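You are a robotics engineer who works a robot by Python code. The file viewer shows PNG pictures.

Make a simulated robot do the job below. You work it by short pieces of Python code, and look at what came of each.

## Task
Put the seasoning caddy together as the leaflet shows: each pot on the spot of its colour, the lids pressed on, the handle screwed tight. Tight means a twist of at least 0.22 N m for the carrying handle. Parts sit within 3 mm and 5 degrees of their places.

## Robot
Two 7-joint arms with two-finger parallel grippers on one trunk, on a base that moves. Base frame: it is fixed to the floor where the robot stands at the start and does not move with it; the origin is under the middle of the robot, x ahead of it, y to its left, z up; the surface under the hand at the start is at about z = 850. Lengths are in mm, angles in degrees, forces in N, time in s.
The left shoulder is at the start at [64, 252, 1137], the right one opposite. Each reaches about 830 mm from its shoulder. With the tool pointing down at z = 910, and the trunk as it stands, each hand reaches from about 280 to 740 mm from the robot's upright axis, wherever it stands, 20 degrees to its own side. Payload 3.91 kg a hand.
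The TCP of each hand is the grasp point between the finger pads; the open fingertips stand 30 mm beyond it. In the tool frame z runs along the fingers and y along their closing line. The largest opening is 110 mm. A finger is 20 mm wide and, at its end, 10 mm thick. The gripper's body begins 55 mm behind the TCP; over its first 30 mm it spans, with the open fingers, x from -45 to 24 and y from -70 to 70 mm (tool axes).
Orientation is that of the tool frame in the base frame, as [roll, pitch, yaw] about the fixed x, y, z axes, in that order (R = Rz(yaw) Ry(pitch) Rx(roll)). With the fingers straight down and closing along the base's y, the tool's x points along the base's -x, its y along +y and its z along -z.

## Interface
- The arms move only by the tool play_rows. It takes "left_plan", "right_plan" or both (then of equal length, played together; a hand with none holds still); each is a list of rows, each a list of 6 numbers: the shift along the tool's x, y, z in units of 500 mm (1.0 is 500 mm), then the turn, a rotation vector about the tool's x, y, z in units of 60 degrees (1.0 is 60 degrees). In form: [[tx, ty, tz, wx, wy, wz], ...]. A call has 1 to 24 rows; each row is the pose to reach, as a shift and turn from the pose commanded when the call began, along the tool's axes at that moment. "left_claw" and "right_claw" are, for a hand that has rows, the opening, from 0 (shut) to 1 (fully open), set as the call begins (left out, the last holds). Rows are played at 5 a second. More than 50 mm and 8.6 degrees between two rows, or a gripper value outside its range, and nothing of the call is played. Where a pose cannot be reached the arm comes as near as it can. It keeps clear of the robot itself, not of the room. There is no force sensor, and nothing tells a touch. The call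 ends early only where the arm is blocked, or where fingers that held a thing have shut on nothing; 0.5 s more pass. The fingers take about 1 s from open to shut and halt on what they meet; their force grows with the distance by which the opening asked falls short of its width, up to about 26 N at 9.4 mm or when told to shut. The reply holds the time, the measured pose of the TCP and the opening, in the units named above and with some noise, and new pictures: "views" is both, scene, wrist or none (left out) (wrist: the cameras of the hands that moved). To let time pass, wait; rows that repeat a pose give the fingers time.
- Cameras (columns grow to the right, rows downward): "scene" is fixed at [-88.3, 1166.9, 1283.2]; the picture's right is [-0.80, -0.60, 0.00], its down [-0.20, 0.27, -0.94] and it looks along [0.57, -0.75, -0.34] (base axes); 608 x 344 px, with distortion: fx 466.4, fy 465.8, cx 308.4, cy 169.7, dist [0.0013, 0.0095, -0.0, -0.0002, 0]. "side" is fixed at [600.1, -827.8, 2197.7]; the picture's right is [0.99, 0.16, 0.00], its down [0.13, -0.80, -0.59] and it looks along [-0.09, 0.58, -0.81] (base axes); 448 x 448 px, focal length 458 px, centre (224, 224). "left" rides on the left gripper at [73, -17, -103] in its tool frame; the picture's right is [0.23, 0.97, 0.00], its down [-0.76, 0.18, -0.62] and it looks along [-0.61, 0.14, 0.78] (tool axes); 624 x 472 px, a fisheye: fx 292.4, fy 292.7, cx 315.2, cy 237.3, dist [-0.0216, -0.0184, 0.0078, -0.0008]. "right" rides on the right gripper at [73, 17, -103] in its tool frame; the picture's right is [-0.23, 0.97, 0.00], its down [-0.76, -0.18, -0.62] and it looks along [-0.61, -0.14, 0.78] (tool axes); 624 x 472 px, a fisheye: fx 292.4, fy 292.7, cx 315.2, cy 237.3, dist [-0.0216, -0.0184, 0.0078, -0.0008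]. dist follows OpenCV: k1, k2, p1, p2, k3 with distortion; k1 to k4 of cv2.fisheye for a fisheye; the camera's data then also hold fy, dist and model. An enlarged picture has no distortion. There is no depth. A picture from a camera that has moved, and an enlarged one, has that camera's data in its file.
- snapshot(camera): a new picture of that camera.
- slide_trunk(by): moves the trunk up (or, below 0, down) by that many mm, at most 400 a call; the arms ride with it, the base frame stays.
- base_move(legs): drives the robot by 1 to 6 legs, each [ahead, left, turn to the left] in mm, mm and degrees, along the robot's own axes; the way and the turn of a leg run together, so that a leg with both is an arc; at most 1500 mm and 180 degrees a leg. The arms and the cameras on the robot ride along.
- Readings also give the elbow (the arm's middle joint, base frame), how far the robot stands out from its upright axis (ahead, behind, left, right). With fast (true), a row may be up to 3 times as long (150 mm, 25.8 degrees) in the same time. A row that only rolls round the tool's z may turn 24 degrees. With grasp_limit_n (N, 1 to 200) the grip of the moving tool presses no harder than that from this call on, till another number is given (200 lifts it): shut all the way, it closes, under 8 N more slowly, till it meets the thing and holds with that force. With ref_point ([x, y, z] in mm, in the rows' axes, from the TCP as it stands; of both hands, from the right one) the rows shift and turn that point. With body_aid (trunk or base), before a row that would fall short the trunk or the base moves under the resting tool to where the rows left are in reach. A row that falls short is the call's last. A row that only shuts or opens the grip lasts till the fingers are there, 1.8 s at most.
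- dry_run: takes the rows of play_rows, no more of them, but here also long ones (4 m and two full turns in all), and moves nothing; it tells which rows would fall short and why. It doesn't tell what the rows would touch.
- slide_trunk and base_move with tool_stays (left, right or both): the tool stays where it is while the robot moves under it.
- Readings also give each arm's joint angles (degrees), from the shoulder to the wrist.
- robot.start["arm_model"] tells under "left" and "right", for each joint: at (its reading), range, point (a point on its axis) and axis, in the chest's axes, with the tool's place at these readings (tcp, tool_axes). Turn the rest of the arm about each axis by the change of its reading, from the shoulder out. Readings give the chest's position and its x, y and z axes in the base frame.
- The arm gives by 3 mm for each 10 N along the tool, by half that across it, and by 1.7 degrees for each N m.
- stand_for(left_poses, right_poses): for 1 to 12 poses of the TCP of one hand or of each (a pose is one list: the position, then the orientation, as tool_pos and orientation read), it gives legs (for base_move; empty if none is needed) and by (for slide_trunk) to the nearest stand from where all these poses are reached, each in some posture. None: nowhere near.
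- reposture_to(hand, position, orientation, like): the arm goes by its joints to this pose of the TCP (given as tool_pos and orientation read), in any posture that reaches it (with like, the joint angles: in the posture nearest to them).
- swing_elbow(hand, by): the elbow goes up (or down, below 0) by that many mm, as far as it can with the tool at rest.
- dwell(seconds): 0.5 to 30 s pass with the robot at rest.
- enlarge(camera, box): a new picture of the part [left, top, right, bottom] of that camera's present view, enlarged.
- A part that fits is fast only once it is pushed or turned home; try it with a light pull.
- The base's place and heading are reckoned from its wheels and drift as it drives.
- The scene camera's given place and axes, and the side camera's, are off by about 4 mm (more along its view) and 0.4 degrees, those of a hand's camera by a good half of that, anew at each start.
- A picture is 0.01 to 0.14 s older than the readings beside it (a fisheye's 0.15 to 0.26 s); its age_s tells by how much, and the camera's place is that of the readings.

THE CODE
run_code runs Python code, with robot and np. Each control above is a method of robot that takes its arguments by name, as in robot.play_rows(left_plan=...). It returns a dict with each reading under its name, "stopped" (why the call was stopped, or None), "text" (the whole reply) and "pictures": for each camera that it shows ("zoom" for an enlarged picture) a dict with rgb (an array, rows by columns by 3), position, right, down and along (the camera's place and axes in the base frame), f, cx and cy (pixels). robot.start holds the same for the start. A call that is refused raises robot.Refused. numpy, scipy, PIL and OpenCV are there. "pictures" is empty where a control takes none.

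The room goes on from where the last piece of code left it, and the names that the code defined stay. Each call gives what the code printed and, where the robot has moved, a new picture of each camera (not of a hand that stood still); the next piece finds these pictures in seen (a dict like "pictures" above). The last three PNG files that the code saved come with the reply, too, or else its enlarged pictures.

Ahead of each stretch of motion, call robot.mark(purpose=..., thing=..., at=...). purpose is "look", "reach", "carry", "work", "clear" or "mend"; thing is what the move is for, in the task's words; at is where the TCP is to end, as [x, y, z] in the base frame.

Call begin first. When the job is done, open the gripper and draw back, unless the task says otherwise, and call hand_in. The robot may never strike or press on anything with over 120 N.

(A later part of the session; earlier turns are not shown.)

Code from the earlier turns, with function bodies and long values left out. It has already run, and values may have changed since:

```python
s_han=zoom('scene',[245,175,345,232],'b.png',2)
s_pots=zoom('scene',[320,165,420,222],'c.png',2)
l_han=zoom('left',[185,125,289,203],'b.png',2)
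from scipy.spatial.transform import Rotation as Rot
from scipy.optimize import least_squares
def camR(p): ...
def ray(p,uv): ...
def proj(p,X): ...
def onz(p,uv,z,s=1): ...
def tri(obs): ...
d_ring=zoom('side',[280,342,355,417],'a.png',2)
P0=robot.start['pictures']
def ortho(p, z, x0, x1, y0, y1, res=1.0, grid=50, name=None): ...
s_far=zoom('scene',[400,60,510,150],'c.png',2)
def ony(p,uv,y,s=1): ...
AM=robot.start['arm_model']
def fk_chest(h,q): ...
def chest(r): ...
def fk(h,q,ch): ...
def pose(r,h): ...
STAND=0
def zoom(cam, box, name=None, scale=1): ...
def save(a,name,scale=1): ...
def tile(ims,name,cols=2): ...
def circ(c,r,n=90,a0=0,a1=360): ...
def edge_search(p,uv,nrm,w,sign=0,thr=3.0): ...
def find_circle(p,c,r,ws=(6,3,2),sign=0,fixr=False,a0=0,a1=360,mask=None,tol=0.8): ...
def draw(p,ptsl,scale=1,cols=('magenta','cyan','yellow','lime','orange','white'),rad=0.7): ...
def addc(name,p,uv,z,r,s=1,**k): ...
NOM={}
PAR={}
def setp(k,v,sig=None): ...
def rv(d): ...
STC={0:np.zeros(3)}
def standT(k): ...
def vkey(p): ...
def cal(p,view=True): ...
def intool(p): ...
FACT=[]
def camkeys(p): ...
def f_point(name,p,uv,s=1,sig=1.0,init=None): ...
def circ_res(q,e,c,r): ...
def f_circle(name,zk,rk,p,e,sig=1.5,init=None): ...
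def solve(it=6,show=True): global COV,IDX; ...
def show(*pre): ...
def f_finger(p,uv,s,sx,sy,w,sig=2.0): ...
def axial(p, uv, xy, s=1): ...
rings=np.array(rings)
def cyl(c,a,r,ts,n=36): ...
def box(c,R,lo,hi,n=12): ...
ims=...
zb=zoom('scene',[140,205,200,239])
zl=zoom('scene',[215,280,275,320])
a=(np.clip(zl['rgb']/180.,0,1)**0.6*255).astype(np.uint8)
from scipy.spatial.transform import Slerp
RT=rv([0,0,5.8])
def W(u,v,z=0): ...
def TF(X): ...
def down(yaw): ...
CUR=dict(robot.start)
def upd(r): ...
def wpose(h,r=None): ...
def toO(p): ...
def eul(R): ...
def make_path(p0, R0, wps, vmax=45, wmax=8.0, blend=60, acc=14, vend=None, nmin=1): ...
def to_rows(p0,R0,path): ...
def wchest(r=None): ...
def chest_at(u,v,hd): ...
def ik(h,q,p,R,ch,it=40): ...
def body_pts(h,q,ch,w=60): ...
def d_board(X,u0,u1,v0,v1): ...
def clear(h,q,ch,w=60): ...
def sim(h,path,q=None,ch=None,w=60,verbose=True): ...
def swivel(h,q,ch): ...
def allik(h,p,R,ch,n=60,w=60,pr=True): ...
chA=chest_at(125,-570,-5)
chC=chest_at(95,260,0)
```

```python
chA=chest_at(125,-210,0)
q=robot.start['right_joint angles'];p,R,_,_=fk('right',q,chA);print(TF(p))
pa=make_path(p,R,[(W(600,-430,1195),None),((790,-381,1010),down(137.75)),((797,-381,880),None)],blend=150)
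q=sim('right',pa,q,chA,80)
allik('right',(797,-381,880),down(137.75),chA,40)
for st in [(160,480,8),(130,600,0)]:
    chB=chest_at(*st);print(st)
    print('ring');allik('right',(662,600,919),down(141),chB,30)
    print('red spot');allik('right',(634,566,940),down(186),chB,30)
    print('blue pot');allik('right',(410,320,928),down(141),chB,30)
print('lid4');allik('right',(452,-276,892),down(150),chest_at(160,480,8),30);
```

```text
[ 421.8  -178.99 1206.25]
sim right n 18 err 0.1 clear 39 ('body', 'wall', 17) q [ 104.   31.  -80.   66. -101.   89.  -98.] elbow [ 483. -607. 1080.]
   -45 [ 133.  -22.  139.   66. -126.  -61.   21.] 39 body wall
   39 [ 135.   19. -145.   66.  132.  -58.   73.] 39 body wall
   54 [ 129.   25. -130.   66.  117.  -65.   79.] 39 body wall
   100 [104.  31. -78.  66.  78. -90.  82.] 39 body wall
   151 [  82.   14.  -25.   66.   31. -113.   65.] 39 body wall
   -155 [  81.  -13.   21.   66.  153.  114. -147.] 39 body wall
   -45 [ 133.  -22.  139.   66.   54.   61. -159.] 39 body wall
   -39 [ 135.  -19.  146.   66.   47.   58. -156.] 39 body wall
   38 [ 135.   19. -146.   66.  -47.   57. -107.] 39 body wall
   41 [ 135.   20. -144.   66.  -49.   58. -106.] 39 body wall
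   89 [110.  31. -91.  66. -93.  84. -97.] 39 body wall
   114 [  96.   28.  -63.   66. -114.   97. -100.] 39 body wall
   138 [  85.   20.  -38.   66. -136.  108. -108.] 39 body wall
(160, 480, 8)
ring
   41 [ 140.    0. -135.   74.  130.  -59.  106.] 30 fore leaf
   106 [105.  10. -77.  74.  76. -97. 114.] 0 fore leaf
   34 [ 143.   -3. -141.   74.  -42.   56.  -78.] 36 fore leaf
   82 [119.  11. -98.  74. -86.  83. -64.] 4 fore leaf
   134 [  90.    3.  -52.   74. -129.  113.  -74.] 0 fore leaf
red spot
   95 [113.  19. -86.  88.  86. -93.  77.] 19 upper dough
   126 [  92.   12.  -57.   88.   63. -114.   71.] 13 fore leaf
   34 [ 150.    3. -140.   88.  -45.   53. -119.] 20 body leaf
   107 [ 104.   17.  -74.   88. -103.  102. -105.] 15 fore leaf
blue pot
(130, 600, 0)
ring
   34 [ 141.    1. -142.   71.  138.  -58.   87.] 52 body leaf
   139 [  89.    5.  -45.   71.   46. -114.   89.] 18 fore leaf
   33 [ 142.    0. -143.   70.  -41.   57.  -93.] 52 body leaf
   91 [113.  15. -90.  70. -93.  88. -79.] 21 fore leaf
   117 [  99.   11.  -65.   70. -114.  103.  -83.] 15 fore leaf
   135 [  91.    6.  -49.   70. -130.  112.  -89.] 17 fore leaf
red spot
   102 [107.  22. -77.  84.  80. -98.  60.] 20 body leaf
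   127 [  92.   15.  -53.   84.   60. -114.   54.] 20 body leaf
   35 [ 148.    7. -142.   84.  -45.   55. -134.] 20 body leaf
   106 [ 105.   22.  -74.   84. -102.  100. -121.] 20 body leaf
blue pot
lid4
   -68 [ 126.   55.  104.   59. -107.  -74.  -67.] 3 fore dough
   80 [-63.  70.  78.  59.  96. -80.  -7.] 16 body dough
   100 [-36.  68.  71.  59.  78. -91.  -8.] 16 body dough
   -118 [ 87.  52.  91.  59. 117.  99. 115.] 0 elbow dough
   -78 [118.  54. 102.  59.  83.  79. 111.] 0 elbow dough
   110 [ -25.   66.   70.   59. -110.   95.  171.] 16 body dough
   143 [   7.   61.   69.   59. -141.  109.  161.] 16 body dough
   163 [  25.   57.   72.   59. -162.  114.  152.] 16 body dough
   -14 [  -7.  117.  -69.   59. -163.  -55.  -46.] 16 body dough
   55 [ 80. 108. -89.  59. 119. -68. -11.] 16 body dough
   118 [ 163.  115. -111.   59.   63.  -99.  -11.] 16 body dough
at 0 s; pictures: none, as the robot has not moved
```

```python
def ik_sw(h,q,p,R,ch,sw):
    lo,hi=np.array(AM[h]['range']).T
    def f(q):
        pp,RR,_,_=fk(h,q,ch);return np.r_[p-pp,200*Rot.from_matrix(R@RR.T).as_rotvec(),0.05*(swivel(h,q,ch)-sw)]
    s=least_squares(f,np.clip(q,lo+3.1,hi-3.1),bounds=(lo+3,hi-3));return s.x,np.linalg.norm(s.fun[:6])
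def simj(h,q0,q1,ch,w=110):
    for t in np.linspace(0,1,9):
        q=np.array(q0)*(1-t)+t*np.array(q1);p,R,P,_=fk(h,q,ch);print('  ',TF(p).round(),'tilt %.0f'%np.degrees(np.arccos(-R[2,2])),'elbow',TF(P[3]).round(),'%.0f %s %s'%clear(h,q,ch,w))
chA=chest_at(100,-615,-3)
for z in (1150,1050,880):
  for sw in (40,55,70,90):
    q,e=ik_sw('left',[135,15,-135,68,127,-60,-5],np.array([797,-381,z]) if z<1100 else W(690,-455,z),down(137.75),chA,sw);print(z,sw,q.round(),round(e,1),TF(fk('left',q,chA)[2][3]).round(),clear('left',q,chA,80))
q1,e=ik_sw('left',[135,15,-135,68,127,-60,-5],W(720,-458,1080),down(137.75),chA,52)
simj('left',robot.start['left_joint angles'],q1,chA);print(q1)
q=sim('left',make_path(W(720,-458,1080),down(137.75),[((797,-381,960),None),((797,-381,880),None)]),q1,chA,80);print(swivel('left',q,chA))
q=sim('left',make_path((797,-381,880),down(137.75),[((797,-381,980),None),(W(600,-430,1185),None)]),q,chA,50);print(swivel('left',q,chA))
```

```text
1150 40 [ 163.   16. -140.   70.  143.  -82.  -16.] 0.0 [ 421. -305. 1358.] (np.float64(103.64265902890179), 'body', 'wall')
1150 55 [ 157.   22. -125.   70.  130.  -88.   -9.] 0.0 [ 436. -279. 1329.] (np.float64(103.64265902890088), 'body', 'wall')
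1150 70 [ 149.   26. -109.   70.  118.  -96.   -4.] 0.0 [ 453. -263. 1295.] (np.float64(103.64265902890145), 'body', 'wall')
1150 90 [ 136.   27.  -87.   70.  103. -107.    0.] 0.0 [ 473. -257. 1245.] (np.float64(91.4805319546992), 'elbow', 'dough')
1050 40 [ 147.   11. -140.   55.  140.  -78.  -20.] 0.0 [ 475. -335. 1284.] (np.float64(39.225183319059965), 'body', 'wall')
1050 55 [ 142.   16. -125.   55.  126.  -83.  -15.] 0.0 [ 483. -314. 1261.] (np.float64(39.22518331905985), 'body', 'wall')
1050 70 [ 135.   19. -110.   55.  112.  -89.  -12.] 0.0 [ 490. -301. 1233.] (np.float64(39.22518331906008), 'body', 'wall')
1050 90 [126.  21. -89.  55.  95. -99. -10.] 0.0 [ 498. -294. 1192.] (np.float64(34.986067181130885), 'elbow', 'dough')
880 40 [ 131.   11. -142.   58.  133.  -61.  -17.] 0.0 [ 503. -336. 1200.] (np.float64(39.225183319060875), 'body', 'wall')
880 55 [ 126.   16. -127.   58.  118.  -67.  -12.] 0.0 [ 504. -313. 1175.] (np.float64(39.22518331905985), 'body', 'wall')
880 70 [ 120.   20. -112.   58.  104.  -74.  -10.] 0.0 [ 503. -297. 1146.] (np.float64(0.9470300866013872), 'elbow', 'dough')
880 90 [110.  22. -91.  58.  87. -84.  -9.] 0.0 [ 499. -289. 1103.] (np.float64(0.0), 'elbow', 'dough')
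   [ 476. -152. 1181.] tilt 0 elbow [ 190.  -68. 1289.] 52 fing dough
   [ 487. -127. 1124.] tilt 16 elbow [ 188.  -42. 1217.] 5 fing dough
   [ 518. -145. 1065.] tilt 30 elbow [ 217.  -35. 1152.] 0 body dough
   [ 563. -200. 1021.] tilt 40 elbow [ 271.  -47. 1108.] 0 fore dough
   [ 606. -277.  999.] tilt 44 elbow [ 338.  -77. 1094.] 0 cam dough
   [ 638. -358.  996.] tilt 42 elbow [ 401. -121. 1113.] 0 fore dough
   [ 663. -421. 1005.] tilt 33 elbow [ 448. -174. 1160.] 6 fore dough
   [ 688. -456. 1028.] tilt 19 elbow [ 469. -232. 1226.] 66 elbow dough
   [ 720. -458. 1080.] tilt 0 elbow [ 460. -293. 1298.] 63 body wall
[ 149.75   19.28 -128.73   66.99  129.13  -81.22  -11.32]
sim left n 8 err 0.1 clear 39 ('body', 'wall', 6) q [ 128.   15. -133.   58.  124.  -65.  -14.] elbow [ 504. -321. 1185.]
49.33431861611514
sim left n 11 err 0.1 clear 39 ('body', 'wall', 1) q [ 169.   33. -124.   92.  131.  -89.    0.] elbow [ 378. -216. 1358.]
59.153704726527224
at 0 s; pictures: none, as the robot has not moved
```

```python
ch0=wchest()
q1,e=ik_sw('left',[160,40,-120,95,127,-90,10],np.array([500,300,1180.]),down(145),ch0,66);print(q1,e,swivel('left',q1,ch0))
simj('left',robot.start['left_joint angles'],q1,ch0)
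p,R,_,_=fk('left',q1,chA);print(TF(p))
q=sim('left',make_path(p,R,[((785,-381,1100),down(137.75)),((797,-381,880),None)],blend=120),q1,chA,80);print(swivel('left',q,chA))
```

```text
[ 167.     43.39 -123.94   89.56  124.09  -94.92    1.85] 0.002280203013718665 68.84651789516919
   [ 398.  444. 1181.] tilt 0 elbow [ 117.  542. 1289.] 238 fing dough
   [ 395.  467. 1144.] tilt 12 elbow [ 104.  565. 1232.] 249 fing dough
   [ 411.  458. 1107.] tilt 22 elbow [ 120.  575. 1180.] 228 fing dough
   [ 439.  421. 1081.] tilt 30 elbow [ 158.  571. 1144.] 185 fing dough
   [ 469.  368. 1075.] tilt 33 elbow [ 208.  557. 1134.] 132 fing dough
   [ 493.  312. 1085.] tilt 31 elbow [ 256.  533. 1152.] 81 fing dough
   [ 510.  268. 1106.] tilt 24 elbow [ 292.  503. 1196.] 49 fing dough
   [ 521.  244. 1136.] tilt 13 elbow [ 304.  470. 1258.] 39 fing dough
   [ 528.  248. 1180.] tilt 0 elbow [ 287.  436. 1327.] 51 fing dough
[ 615.02 -341.58 1180.  ]
sim left n 12 err 0.1 clear 39 ('body', 'wall', 11) q [ 127.   16. -130.   58.  121.  -66.  -13.] elbow [ 504. -317. 1180.]
52.402020346333074
at 0 s; pictures: none, as the robot has not moved
```

```python
def rep(h):
    p,R=wpose(h);ch=wchest();q=CUR[h+'_joint angles']
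    print(h,'t',CUR['clock'],'world',p,eul(R),'w',CUR[h+'_width'],'q',q,'swivel %.0f'%swivel(h,q,ch),'clear %.0f %s %s'%clear(h,q,ch,CUR[h+'_width']),'stopped',CUR['stopped'])
robot.mark(purpose='reach',thing='ring frame of the caddy',at=[797,-381,880])
r=upd(robot.reposture_to(hand='left',position=[500,300,1185],orientation=[180,0,145],like=[165,44,-122,90,123,-96,2]))
print(r['text']);rep('left')
```

```text
clock: 5.3
left_tool_pos: [500.4, 300.9, 1185.1]
left_orientation: [-179.8, 0.2, 145.0]
left_width: 109.8
left_joint angles: [162.6, 45.2, -116.3, 88.8, 120.9, -99.0, 3.7]
left_elbow: [248.2, 471.4, 1313.9]
right_tool_pos: [297.3, 30.5, 1204.8]
right_orientation: [180.0, 0.0, 179.9]
right_width: 109.9
right_joint angles: [140.9, 4.5, -65.8, 102.5, -59.3, 107.8, -71.8]
right_elbow: [362.3, -254.0, 1287.2]
trunk travel left (down, up): [-401.0, 114.0]
robot x, y, heading: [0.0, 1.0, -0.0]
stands out: [552.0, 290.0, 547.0, 321.0]
chest position: [44.8, -0.7, 1147.0]
chest axes: [[0.8937, 0.0, -0.4487], [0.0, 1.0, 0.0], [0.4487, 0.0, 0.8937]]
left t 5.3 world [ 500.4  300.9 1185.1] [-179.8    0.2  145. ] w 109.8 q [162.6, 45.2, -116.3, 88.8, 120.9, -99.0, 3.7] swivel 75 clear 55 fing dough stopped None
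at 5 s; pictures: scene, left, side
```

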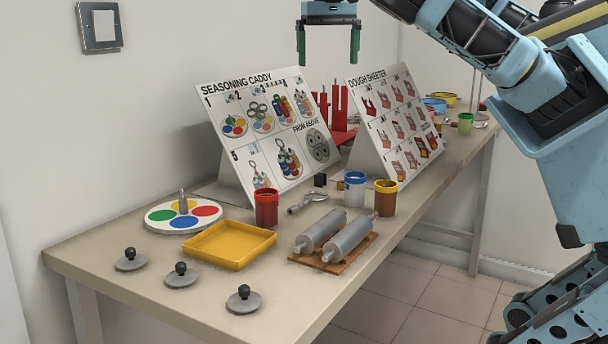

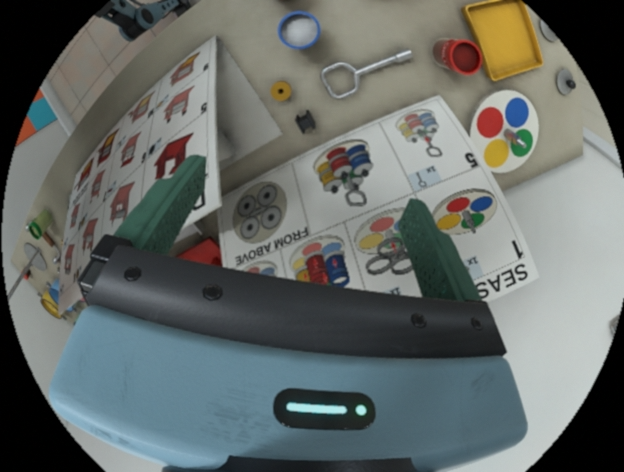

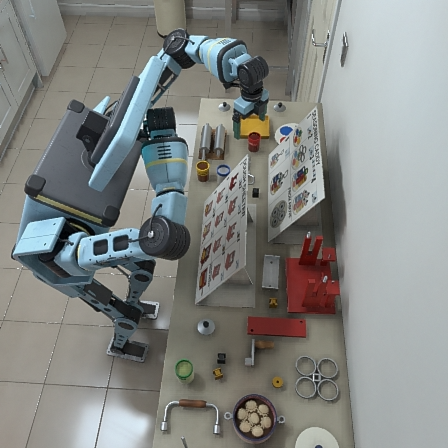

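```python
def snap(cam):
    p=robot.snapshot(camera=cam)['pictures'][cam];p['cam']=cam;p['stand']=STAND;return p
def look(cam,X,rad,name=None,scale=1,full=None):
    f=full or snap(cam);H,Wd=f['rgb'].shape[:2];q=cal(f);X=np.array(X,float)
    uv=proj(q,X)[0];hw=max(Wd/12,q['f']*rad/np.linalg.norm(X-q['position']));hh=hw*(H/Wd if cam=='scene' else 1)
    hw=min(hw,Wd/2-1);hh=min(hh,H/2-1);u=np.clip(uv[0],hw,Wd-hw);v=np.clip(uv[1],hh,H-hh)
    return zoom(cam,[u-hw,v-hh,u+hw,v+hh],name,scale)
def obs_circle(name,zk,rk,p,add=True,**k):
    c0=np.r_[PAR[name],PAR[zk]];c,r,e=find_circle(cal(p),c0,PAR[rk][0],**k);print(name,p['cam'],'d',c[:2]-c0[:2],'r %.2f'%r,len(e))
    if add and len(e)>25: f_circle(name,zk,rk,p,e)
    return e
a=look('left',[662,600,870],75);b=look('left',np.r_[PAR['pR'],919],35);c=look('left',np.r_[PAR['pB'],919],35);l_han2=look('left',[497,385,855],75)
p,R=pose(CUR,'left');print('cam in tool',R.T@(a['position']-p))
ea=[obs_circle(n,'z_base','r_spot',a,ws=(8,3,2)) for n in('sB','sR','sG','sY')]
eb=obs_circle('pR','z_pot','r_in',b,sign=1,ws=(8,3,2));ec=obs_circle('pB','z_pot','r_in',c,ws=(8,3,2))
tile([draw(a,ea+[proj(cal(a),PAR['stud'])]),draw(b,[eb]),draw(c,[ec]),l_han2],'a.png')
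solve();show('cam','z_','r_','s')
l_base2=a
```

```text
cam in tool [  71.77  -17.65 -101.59]
sB left d [-3.81  1.79] r 28.77 120
sR left d [-3.52  1.77] r 28.71 120
sG left d [-4.23  1.77] r 28.74 111
sY left d [-3.95  1.87] r 28.69 120
pR left d [-2.25  1.32] r 21.85 120
pB left d [-0.88  0.72] r 21.98 112
big residuals [('k2:left', 1.3)]
cam_scene [ 4.97  4.42 -1.54  0.22  0.1   0.07] +- [1.66 1.34 1.84 0.06 0.1  0.04]
cam_side [ 0.49  1.75  3.55 -0.25 -0.14 -0.16] +- [2.46 2.52 3.21 0.09 0.08 0.08]
cam_left [ 3.13 -0.24  0.31  0.06  0.22  0.25] +- [0.27 0.35 0.82 0.09 0.08 0.07]
cam_right [ 0.44  0.4   4.65  0.05  0.13 -0.07] +- [0.27 0.42 0.8  0.13 0.08 0.07]
z_base [859.76] +- [1.08]
r_spot [28.84] +- [0.07]
z_pot [918.62] +- [0.99]
r_in [21.89] +- [0.04]
sB [626.66 629.68] +- [1.03 0.82]
sR [633.31 567.53] +- [1.02 0.73]
sG [688.64 636.35] +- [1.16 0.88]
sY [695.29 574.22] +- [1.15 0.78]
stud [661.15 601.71 916.45] +- [1.15 0.81 1.07]
at 5 s; pictures: a.png
```

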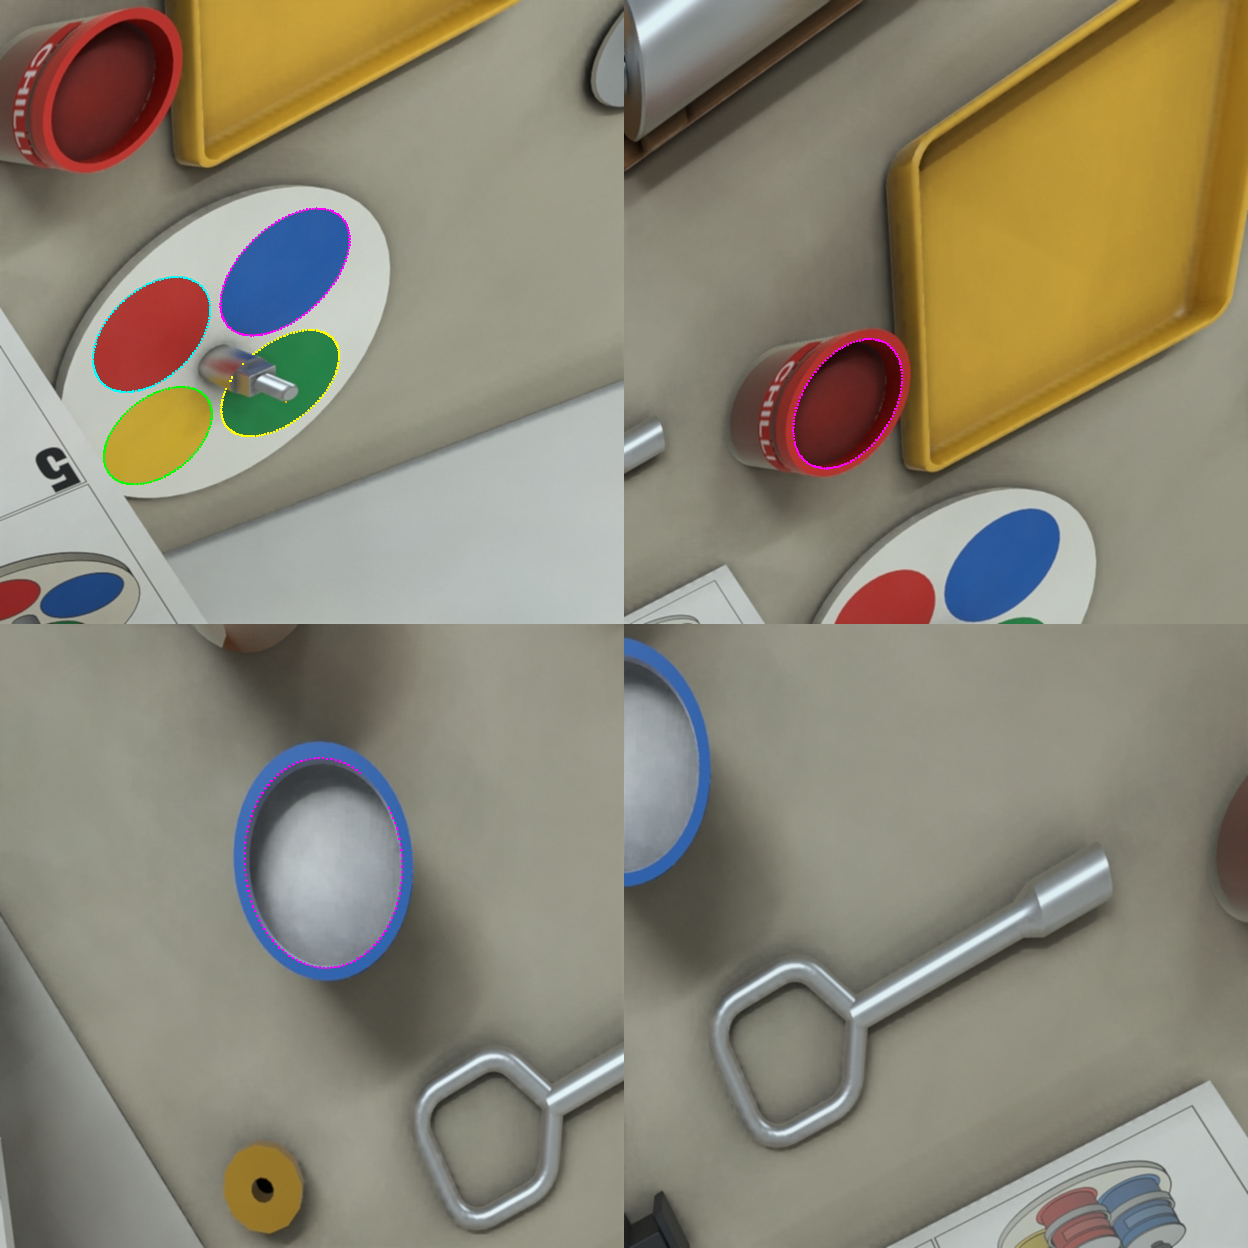

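```python
def drive(u,v,hd):
    global STAND
    S,t=standT(STAND);x,y,th=CUR['robot x, y, heading'];pw=S@[x,y,0]+t;thw=th+eul(S)[2]
    d=W(u,v)-pw;dt=5.8+hd-thw;a=np.radians(dt)
    leg=(rv([0,0,-(thw+dt/2)])@d)[:2]/np.sinc(a/2/np.pi)
    print('leg',leg,dt)
    r=upd(robot.base_move(legs=[[float(leg[0]),float(leg[1]),float(dt)]]))
    k=STAND+1;x,y,th=CUR['robot x, y, heading'];c=np.array([x,y,1000.]);STC[k]=c
    setp('stand_%d'%k,np.r_[(S@c+t-c)[:2],0,0,0,eul(S)[2]],[25,25,0.5,0.05,0.05,2]);STAND=k
    print(r['text']);return r
r=drive(100,-615,-3);rep('left')
```

```text
leg [ 146.88 -606.58] 2.8
clock: 11.4
left_tool_pos: [650.5, -282.5, 1185.8]
left_orientation: [-179.9, 0.2, 147.0]
left_width: 109.8
left_joint angles: [162.6, 45.3, -116.3, 89.0, 120.8, -99.0, 3.7]
left_elbow: [394.8, -126.4, 1308.5]
right_tool_pos: [459.0, -559.8, 1204.5]
right_orientation: [180.0, 0.1, -177.8]
right_width: 109.9
right_joint angles: [140.9, 4.5, -65.7, 102.5, -59.3, 107.8, -71.8]
right_elbow: [535.5, -840.3, 1286.9]
trunk travel left (down, up): [-401.0, 113.0]
robot x, y, heading: [158.7, -602.1, 2.3]
stands out: [552.0, 290.0, 548.0, 321.0]
chest position: [208.4, -599.8, 1148.3]
chest axes: [[0.8931, 0.0337, -0.4486], [-0.0376, 0.9993, 0.0002], [0.4483, 0.0167, 0.8937]]
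left t 11.4 world [ 650.5 -282.5 1185.8] [-179.9    0.2  147. ] w 109.8 q [162.6, 45.3, -116.3, 89.0, 120.8, -99.0, 3.7] swivel 75 clear 130 fing dough stopped None
at 11 s; pictures: scene, right, left, side
```

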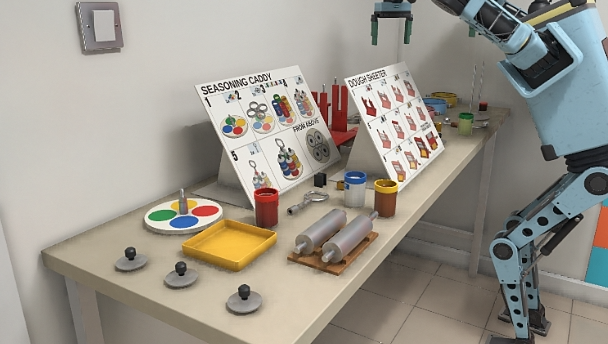

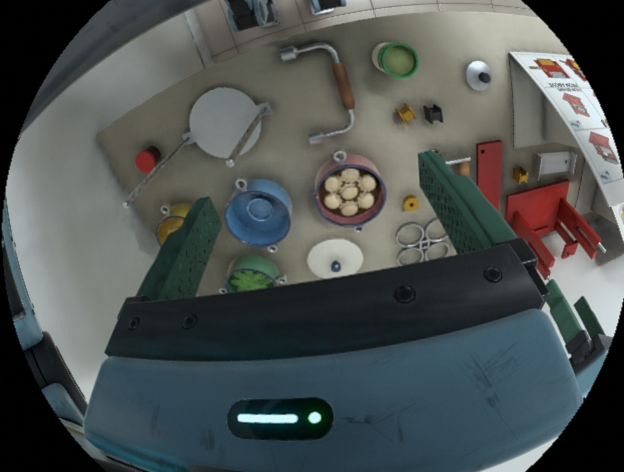

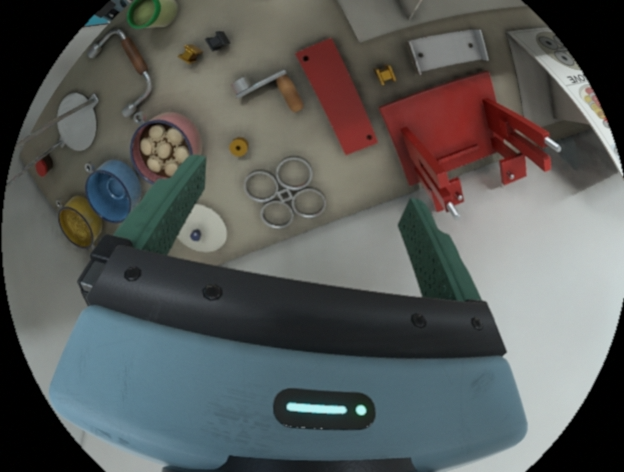

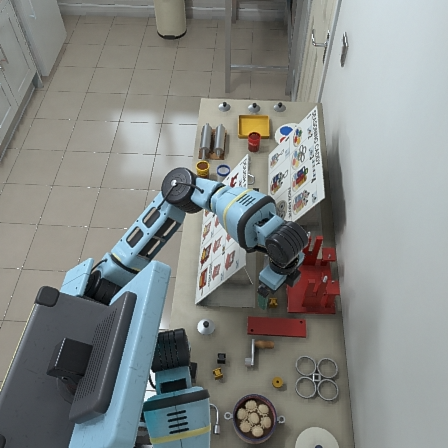

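```python
print(seen['side']['position'],seen['scene']['position'])
a=look('left',[797,-381,860],75);b=look('right',np.r_[PAR['pG'],919],35);c=look('right',[797,-381,860],75);d=look('right',PAR['k4'],35)
for h,x in (('left',a),('right',b)):
    p,R=pose(CUR,h);print('cam in tool',R.T@(x['position']-p))
tile([draw(a,[proj(cal(a),rings)],rad=2),draw(b,[proj(cal(b),np.r_[PAR['pG'],919])],rad=2),draw(c,[proj(cal(c),rings)],rad=2),draw(d,[proj(cal(d),PAR['k4'])],rad=1)],'a.png')
save(a['rgb'],'b.png',2)
```

```text
[ 600.1 -827.8 2197.7] [ -88.3 1166.9 1283.2]
cam in tool [  69.92  -17.91 -101.41]
cam in tool [  73.11   17.33 -103.53]
at 11 s; pictures: a.png, b.png
```

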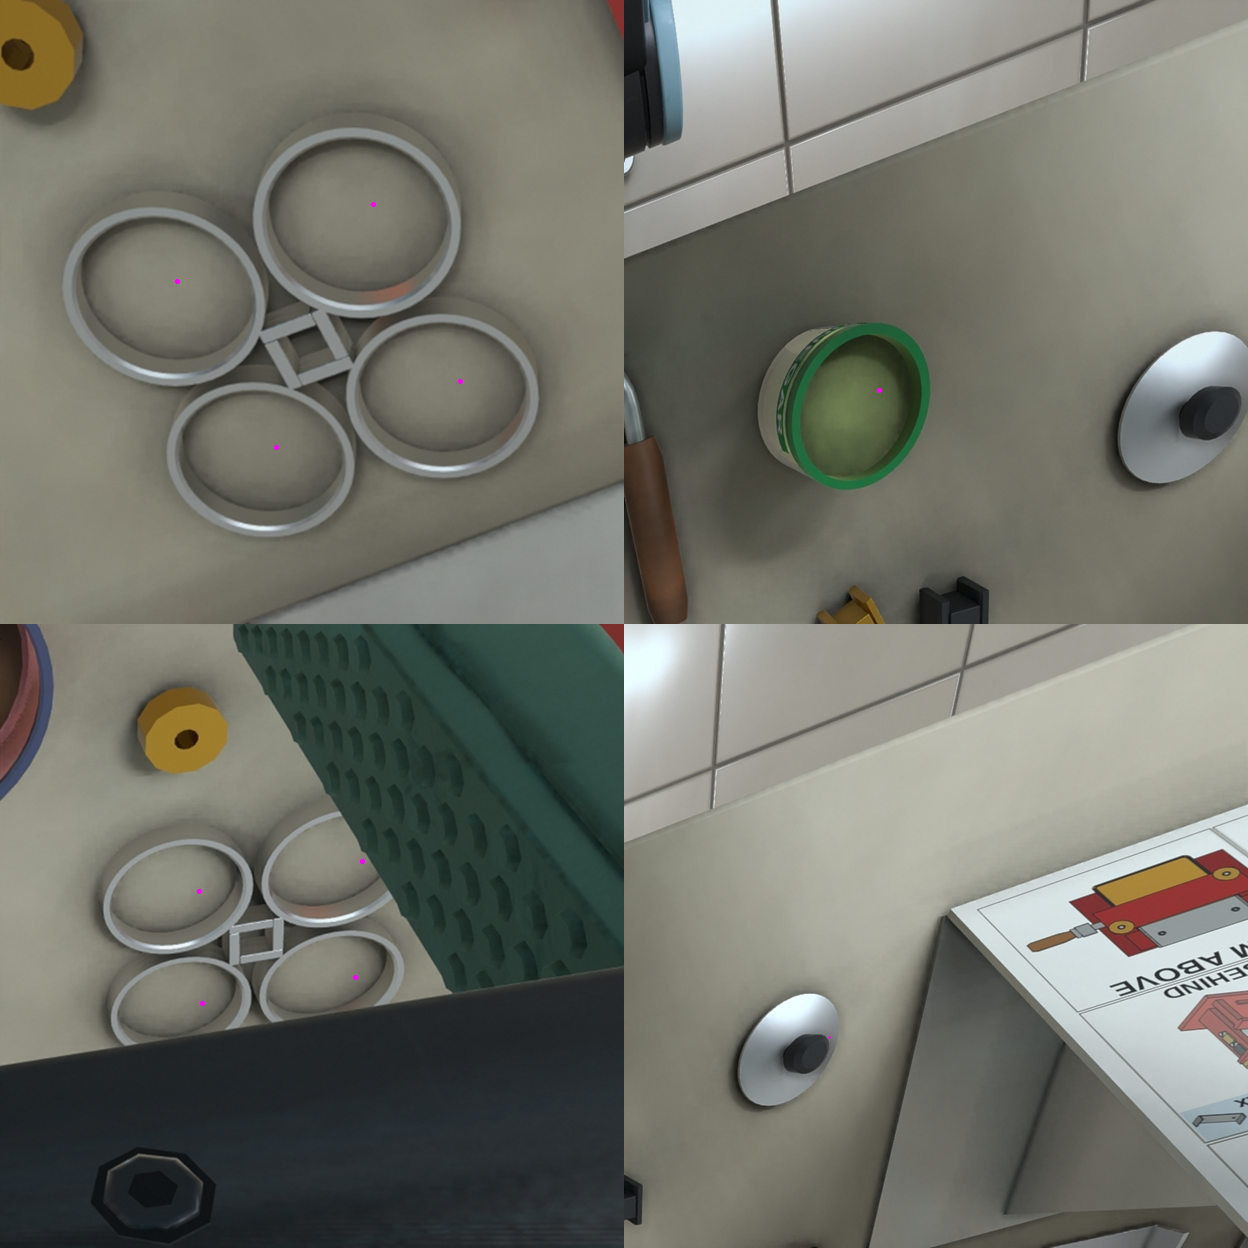

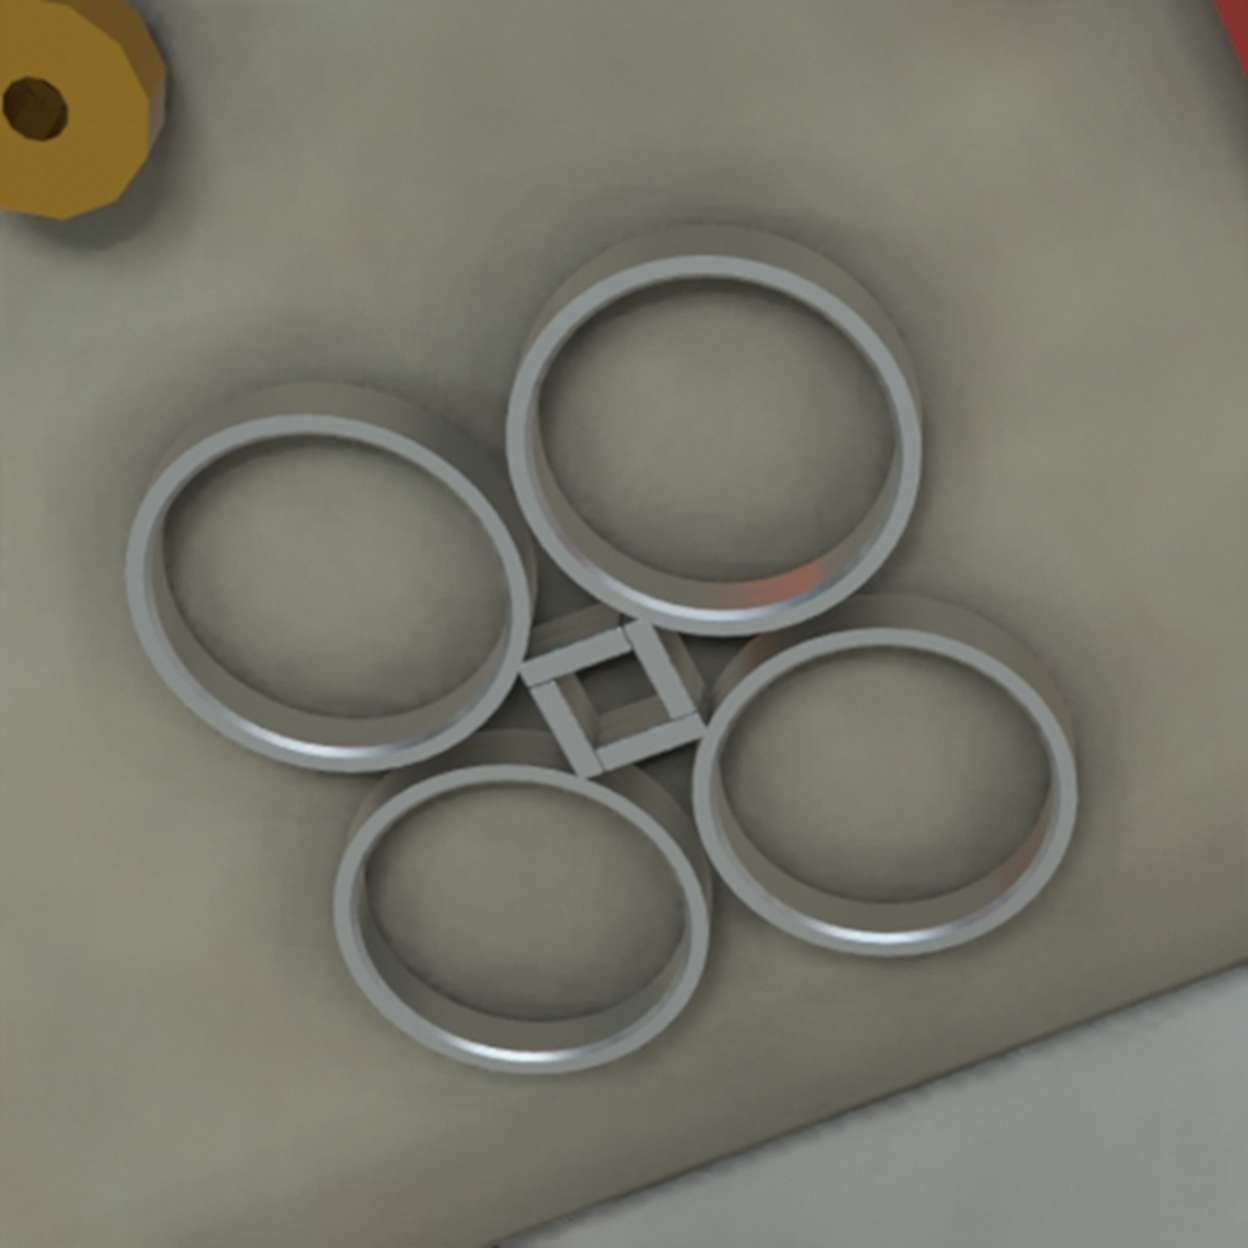

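```python
setp('z_ring',860);setp('r_ring',29.5)
for i in range(4): setp('ring%d'%i,rings[i][:2])
def obs_at(name,zk,rk,p,uv,s=1,**k):
    c,r,e=find_circle(cal(p),onz(cal(p),uv,PAR[zk][0],s),PAR[rk][0],**k);print(name,p['cam'],c,'r %.2f'%r,len(e));f_circle(name,zk,rk,p,e);return e
ed=[obs_circle('ring%d'%i,'z_ring','r_ring',d_ring,sign=-1,ws=(3,2)) for i in range(4)]
ea=[obs_at('ring%d'%i,'z_ring','r_ring',a,uv,2,sign=-1,ws=(3,2,2)) for i,uv in enumerate([(714,454),(885,799),(329,602),(522,926)])]
ec=[obs_at('ring2','z_ring','r_ring',c,(178,898-624),sign=-1,ws=(3,2))]
eb=obs_at('pG','z_pot','r_in',b,(860,407),ws=(4,2,2))
f_point('k4',d,(809-624,1054-624))
solve();show('cam','z_','r_','ring','stand','pG','k4')
tile([draw(a,ea+[proj(cal(a),circ(np.r_[PAR['ring0'],847.5],29.5))]),draw(b,[eb]),draw(c,ec),draw(d_ring,ed)],'a.png')
def hpose(h,p=None):
    p=p or snap(h);pos,A=NOM[h];U,_,V=np.linalg.svd(camR(p).T@A);R=U@V;X=p['position']-R@pos;S,t=standT(p['stand']);return S@X+t,S@R
p,R=hpose('left');print(p,eul(R));rep('left')
RC=np.mean([PAR['ring%d'%i] for i in range(4)],0);print(RC,[np.degrees(np.arctan2(*(PAR['ring%d'%i]-RC)[::-1])) for i in range(4)],[np.linalg.norm(PAR['ring%d'%i]-RC) for i in range(4)])
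```

```text
ring0 side d [1.28 1.36] r 29.54 119
ring1 side d [1.34 1.48] r 29.54 119
ring2 side d [1.39 1.29] r 29.56 118
ring3 side d [1.44 1.41] r 29.57 119
ring0 left [ 770.1  -359.13  860.  ] r 29.30 118
ring1 left [ 831.95 -356.6   860.  ] r 29.28 119
ring2 left [ 772.51 -420.9   860.  ] r 29.26 118
ring3 left [ 834.34 -418.39  860.  ] r 29.26 119
ring2 right [ 771.11 -421.87  860.  ] r 29.36 119
pG right [ 468.9  -212.76  918.62] r 21.89 0
code12:71: RuntimeWarning: Mean of empty slice.
  if show: print('big residuals',[(t,round(float(np.sqrt((f()**2).mean())),1)) for t,k,f in FACT if np.sqrt((f()**2).mean())>1.2])
numpy/_core/_methods.py:144: RuntimeWarning: invalid value encountered in scalar divide
  ret = ret.dtype.type(ret / rcount)
big residuals [('k2:left', 1.4)]
cam_scene [ 4.88  4.23 -0.94  0.22  0.12  0.08] +- [1.65 1.33 1.76 0.06 0.09 0.04]
cam_side [-0.01  2.57  5.48 -0.21 -0.13 -0.14] +- [2.4  2.4  2.78 0.08 0.08 0.08]
cam_left [ 3.14 -0.23  0.19  0.06  0.22  0.23] +- [0.26 0.34 0.81 0.08 0.08 0.07]
cam_right [ 0.55  0.47  4.61  0.07  0.08 -0.03] +- [0.26 0.38 0.79 0.1  0.08 0.07]
z_base [860.12] +- [1.02]
r_spot [28.82] +- [0.07]
z_pot [918.91] +- [0.95]
r_in [21.88] +- [0.04]
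pG [ 421.37 -432.54] +- [1.04 1.33]
k4 [ 452.85 -275.76  877.05] +- [1.02 1.1  1.2 ]
stand_1 [-4.81  7.55  0.14 -0.01 -0.01  0.35] +- [1.26 1.93 0.49 0.05 0.05 0.12]
z_ring [856.68] +- [1.71]
r_ring [29.55] +- [0.08]
ring0 [ 765.43 -348.42] +- [1.4  1.41]
ring1 [ 827.81 -345.4 ] +- [1.52 1.44]
ring2 [ 768.35 -410.72] +- [1.46 1.44]
ring3 [ 830.72 -407.73] +- [1.58 1.47]
[ 645.81 -274.27 1184.42] [-179.83    0.23  147.52]
left t 11.4 world [ 643.68 -271.9  1185.98] [-179.9     0.21  147.35] w 109.8 q [162.6, 45.3, -116.3, 89.0, 120.8, -99.0, 3.7] swivel 75 clear 121 fing dough stopped None
[ 798.08 -378.07] [np.float64(137.7494424072402), np.float64(47.695562885210705), np.float64(-132.31401237264143), np.float64(-42.26536074811576)] [np.float64(44.10145065722056), np.float64(44.17176599486199), np.float64(44.16037742390418), np.float64(44.10882148838362)]
at 11 s; pictures: a.png
```

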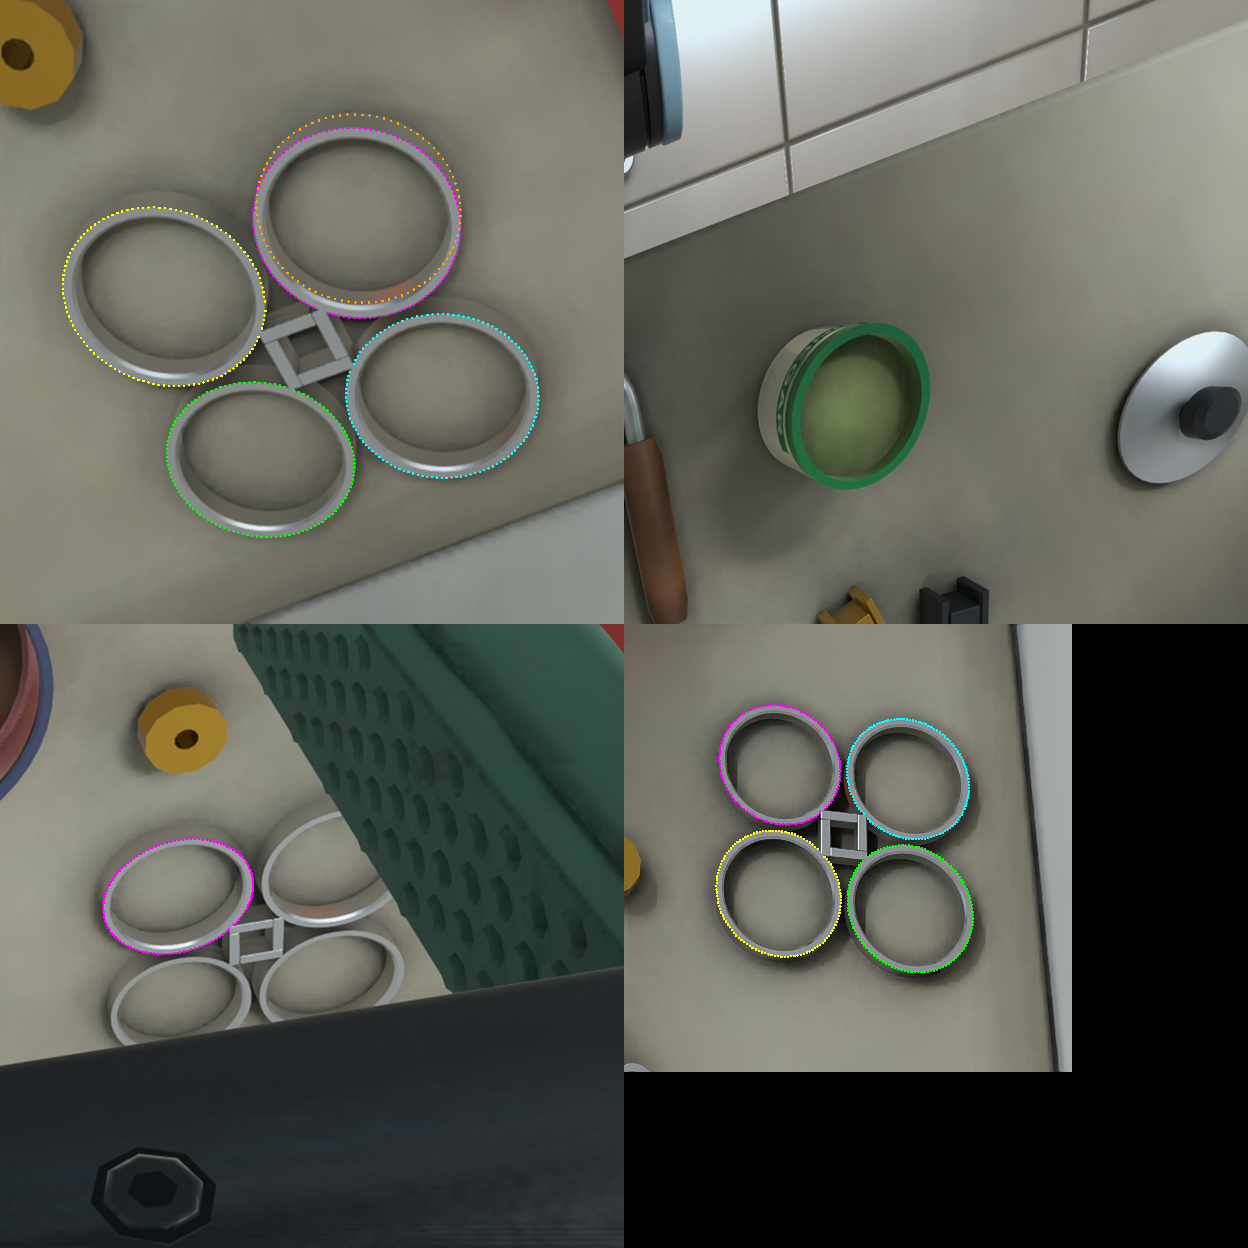

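```python
FACT[:]=[f for f in FACT if len(f[2]())>0]
eb=obs_at('pG','z_pot','r_in',b,(860-624,407),ws=(4,2,2));solve();show('z_','stand')
RC=np.mean([PAR['ring%d'%i] for i in range(4)],0);print(RC)
def go(h,wps,w=None,dry=True,start=None,extra={},minclear=12,**k):
    p0,R0=start or hpose(h);path=make_path(p0,R0,wps,**k);assert len(path)<=24,len(path)
    q=CUR[h+'_joint angles'];ch=wchest();worst=(1e9,)
    for i,(p,R) in enumerate(path):
        q,e=ik(h,q,p,R,ch);worst=min(worst,clear(h,q,ch,CUR[h+'_width'] if w is None else w)+(i,))
    print('rows',len(path),'predicted clear %.0f'%worst[0],worst[1:],'q',q.round(),'err %.1f'%e)
    assert worst[0]>=minclear,'too close'
    args={h+'_plan':to_rows(p0,R0,path)}
    if dry:
        t=robot.dry_run(**args)['text']
        assert 'fall short' not in t or 'none' in t.lower(),t
    if w is not None: args[h+'_claw']=float(w/110)
    r=upd(robot.play_rows(**args,**extra));rep(h)
    p,R=hpose(h);print('  by camera',p,eul(R),'miss',p-path[-1][0]);
    if r['stopped']: print(r['text'])
    return r
r=go('left',[((RC[0]-15,RC[1]+5,1100),down(137.7)),((RC[0],RC[1],1010),None)],w=68,blend=100)
```

```text
pG right [ 420.85 -430.86  918.91] r 21.97 114
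big residuals [('k2:left', 1.4), ('k4:side', 1.8)]
z_base [860.13] +- [1.01]
z_pot [918.93] +- [0.94]
stand_1 [-3.95  5.22  0.12  0.01 -0.02  0.54] +- [1.14 1.5  0.47 0.05 0.05 0.09]
z_ring [857.46] +- [1.58]
[ 797.84 -378.21]
rows 9 predicted clear 38 ('body', 'wall', 8) q [ 135.   18. -118.   57.  117.  -82.  -12.] err 0.1
left t 13.6 world [ 796.62 -377.85 1010.65] [-179.92    0.01  137.64] w 67.5 q [133.5, 19.6, -113.5, 57.8, 113.0, -84.1, -11.4] swivel 67 clear 40 body wall stopped None
  by camera [ 796.09 -377.49 1010.24] [-179.85    0.2   137.77] miss [-1.75  0.72  0.24]
at 14 s; pictures: scene, left, side
```

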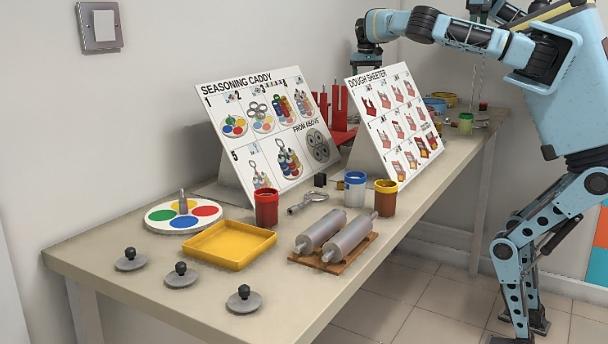

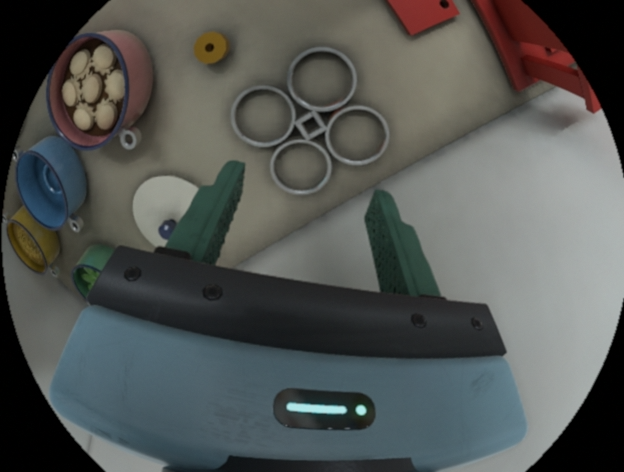

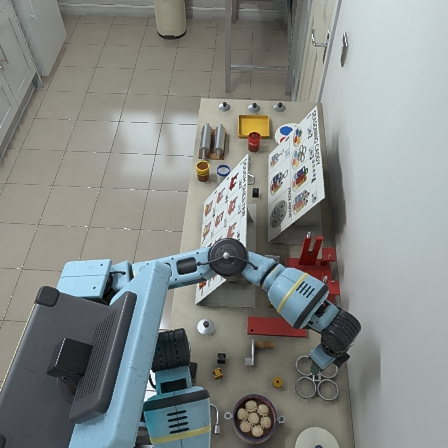

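```python
a=look('left',np.r_[RC,857],78)
ea=[obs_circle('ring%d'%i,'z_ring','r_ring',a,sign=-1,ws=(8,3,2)) for i in range(4)]
solve();show('cam_l','z_','stand');RC=np.mean([PAR['ring%d'%i] for i in range(4)],0);print(RC,PAR[vkey(a)]);print([np.degrees(np.arctan2(*(PAR['ring%d'%i]-RC)[::-1])) for i in range(4)])
ch=wchest();q=CUR['left_joint angles'];p,R=hpose('left');print('elbow now',TF(fk('left',q,ch)[2][3]),CUR['left_elbow'])
for sw in (45,50,55,60):
    q1,e=ik_sw('left',q,p,R,ch,sw);print(sw,q1.round(),TF(fk('left',q1,ch)[2][3]))
    sim('left',make_path(p,R,[((RC[0],RC[1],879),None)]),q1,ch,68)
print('dough TR',TF(onz(cal(P0['side']),(246.5,266.5),1112)))
```

```text
ring0 left d [-0.55  0.01] r 29.55 119
ring1 left d [-0.48  0.  ] r 29.57 119
ring2 left d [-0.39 -0.07] r 29.54 115
ring3 left d [-0.35 -0.06] r 29.56 119
big residuals [('k2:left', 1.4), ('k4:side', 1.7)]
cam_left [ 3.22 -0.18  0.11  0.07  0.19  0.24] +- [0.25 0.32 0.81 0.07 0.07 0.07]
z_base [860.36] +- [0.95]
z_pot [919.13] +- [0.89]
stand_1 [-4.15  5.71  0.11  0.   -0.02  0.51] +- [1.09 1.36 0.47 0.05 0.05 0.08]
z_ring [858.11] +- [1.22]
[ 797.24 -378.04] [ 0.08 -0.01 -0.04  0.   -0.01 -0.02]
[np.float64(137.8316580188841), np.float64(47.76142932267455), np.float64(-132.22688314965126), np.float64(-42.19062019463757)]
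elbow now [ 491.38 -291.91 1222.07] [525.4, -250.2, 1220.4]
45 [ 142.   14. -136.   58.  133.  -75.  -17.] [ 483.34 -319.22 1261.36]
sim left n 6 err 0.1 clear 39 ('body', 'wall', 5) q [ 130.   12. -138.   57.  130.  -63.  -16.] elbow [ 503. -327. 1192.]
50 [ 140.   15. -131.   58.  129.  -76.  -16.] [ 485.39 -311.92 1253.18]
sim left n 6 err 0.1 clear 39 ('body', 'wall', 5) q [ 128.   14. -134.   57.  125.  -64.  -15.] elbow [ 503. -320. 1185.]
55 [ 138.   17. -126.   58.  124.  -78.  -14.] [ 487.39 -305.37 1244.37]
sim left n 6 err 0.1 clear 39 ('body', 'wall', 5) q [ 126.   15. -129.   57.  120.  -66.  -13.] elbow [ 503. -313. 1177.]
60 [ 136.   18. -121.   58.  119.  -81.  -13.] [ 489.31 -299.61 1235.02]
sim left n 6 err 0.1 clear 33 ('elbow', 'dough', 5) q [ 125.   17. -124.   57.  115.  -69.  -12.] elbow [ 503. -307. 1168.]
dough TR [ 535.28 -249.11 1112.  ]
at 14 s; pictures: 069_zoom.png
```

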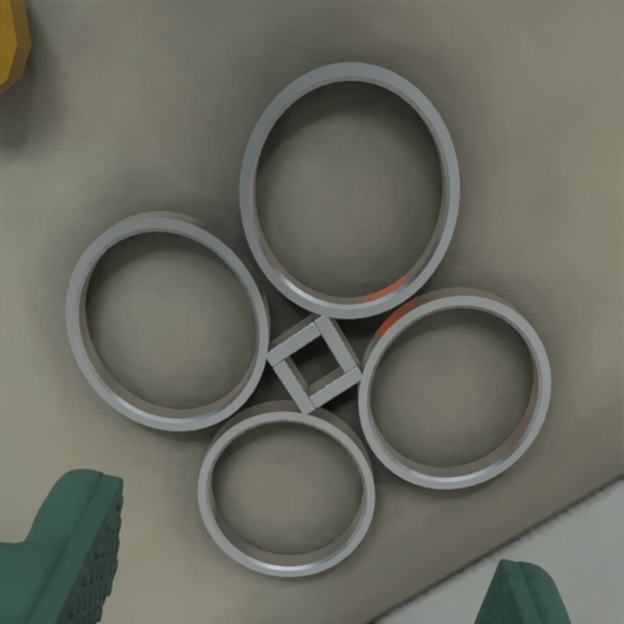

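```python
r=upd(robot.swing_elbow(hand='left',by=36));rep('left')
assert swivel('left',CUR['left_joint angles'],wchest())<53
r=go('left',[((RC[0],RC[1],880.3),down(137.8))],vend=9)
```

```text
left t 14.7 world [ 796.45 -377.52 1010.56] [-179.92   -0.09  137.61] w 67.5 q [140.0, 15.8, -129.2, 57.7, 127.0, -77.5, -15.3] swivel 52 clear 40 body wall stopped None
rows 7 predicted clear 39 ('body', 'wall', 6) q [ 128.   14. -132.   57.  123.  -65.  -14.] err 0.0
left t 16.6 world [ 797.49 -377.21  889.36] [179.18   0.11 137.61] w 67.1 q [124.6, 17.4, -121.6, 57.3, 112.4, -70.3, -10.9] swivel 60 clear 34 elbow dough stopped None
  by camera [ 797.67 -377.85  890.1 ] [178.98   0.04 137.88] miss [0.43 0.19 9.8 ]
at 17 s; pictures: scene, left, side
```

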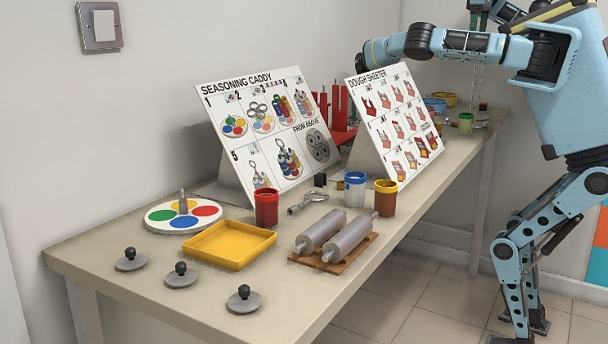

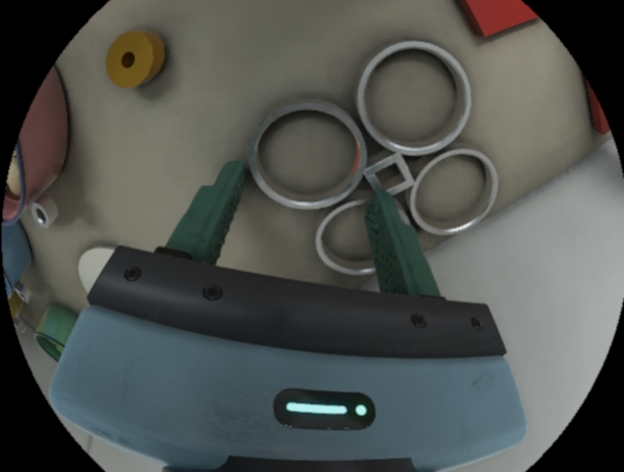

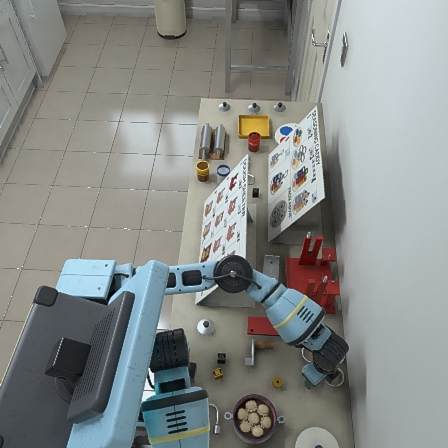

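```python
print(r['text'])
f=snap('left');R4=np.array([np.r_[PAR['ring%d'%i],858] for i in range(4)])
nut2=onz(cal(P0['side']),(277.6,382.0),865)
I1=draw(f,[proj(cal(f),np.vstack([circ(c,29.5) for c in R4])),proj(cal(f),circ(nut2,13))],2)
sd=zoom('side',[265,325,365,425]);p,R=hpose('left')
I2=draw(sd,[proj(cal(sd),np.vstack([circ(c,29.5) for c in R4])),proj(cal(sd),box(p,R,(-21,-55,-100),(21,55,-53))),proj(cal(sd),box(p,R,(-10,-44,-50),(10,-34,30)))],2)
I1.save('a.png');I2.save('b.png')
zoom('scene',[340,10,480,100],'c.png',2);
```

```text
clock: 16.6
left_tool_pos: [803.5, -388.6, 889.0]
left_orientation: [179.2, 0.1, 137.1]
left_width: 67.1
left_joint angles: [124.6, 17.4, -121.6, 57.3, 112.4, -70.3, -10.9]
left_elbow: [537.2, -262.9, 1172.5]
right_tool_pos: [457.5, -560.4, 1205.6]
right_orientation: [180.0, 0.1, -177.8]
right_width: 109.9
right_joint angles: [140.6, 4.5, -65.9, 102.7, -59.4, 107.6, -71.8]
right_elbow: [535.5, -838.8, 1287.9]
left joints allow a turn about the tool's z of: [160.0, -190.0]
trunk travel left (down, up): [-401.0, 113.0]
robot x, y, heading: [158.7, -602.1, 2.3]
stands out: [703.0, 291.0, 407.0, 321.0]
chest position: [207.9, -600.2, 1149.1]
chest axes: [[0.8949, 0.0339, -0.4449], [-0.0377, 0.9993, 0.0003], [0.4446, 0.0165, 0.8956]]
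at 17 s; pictures: a.png, b.png, c.png
```

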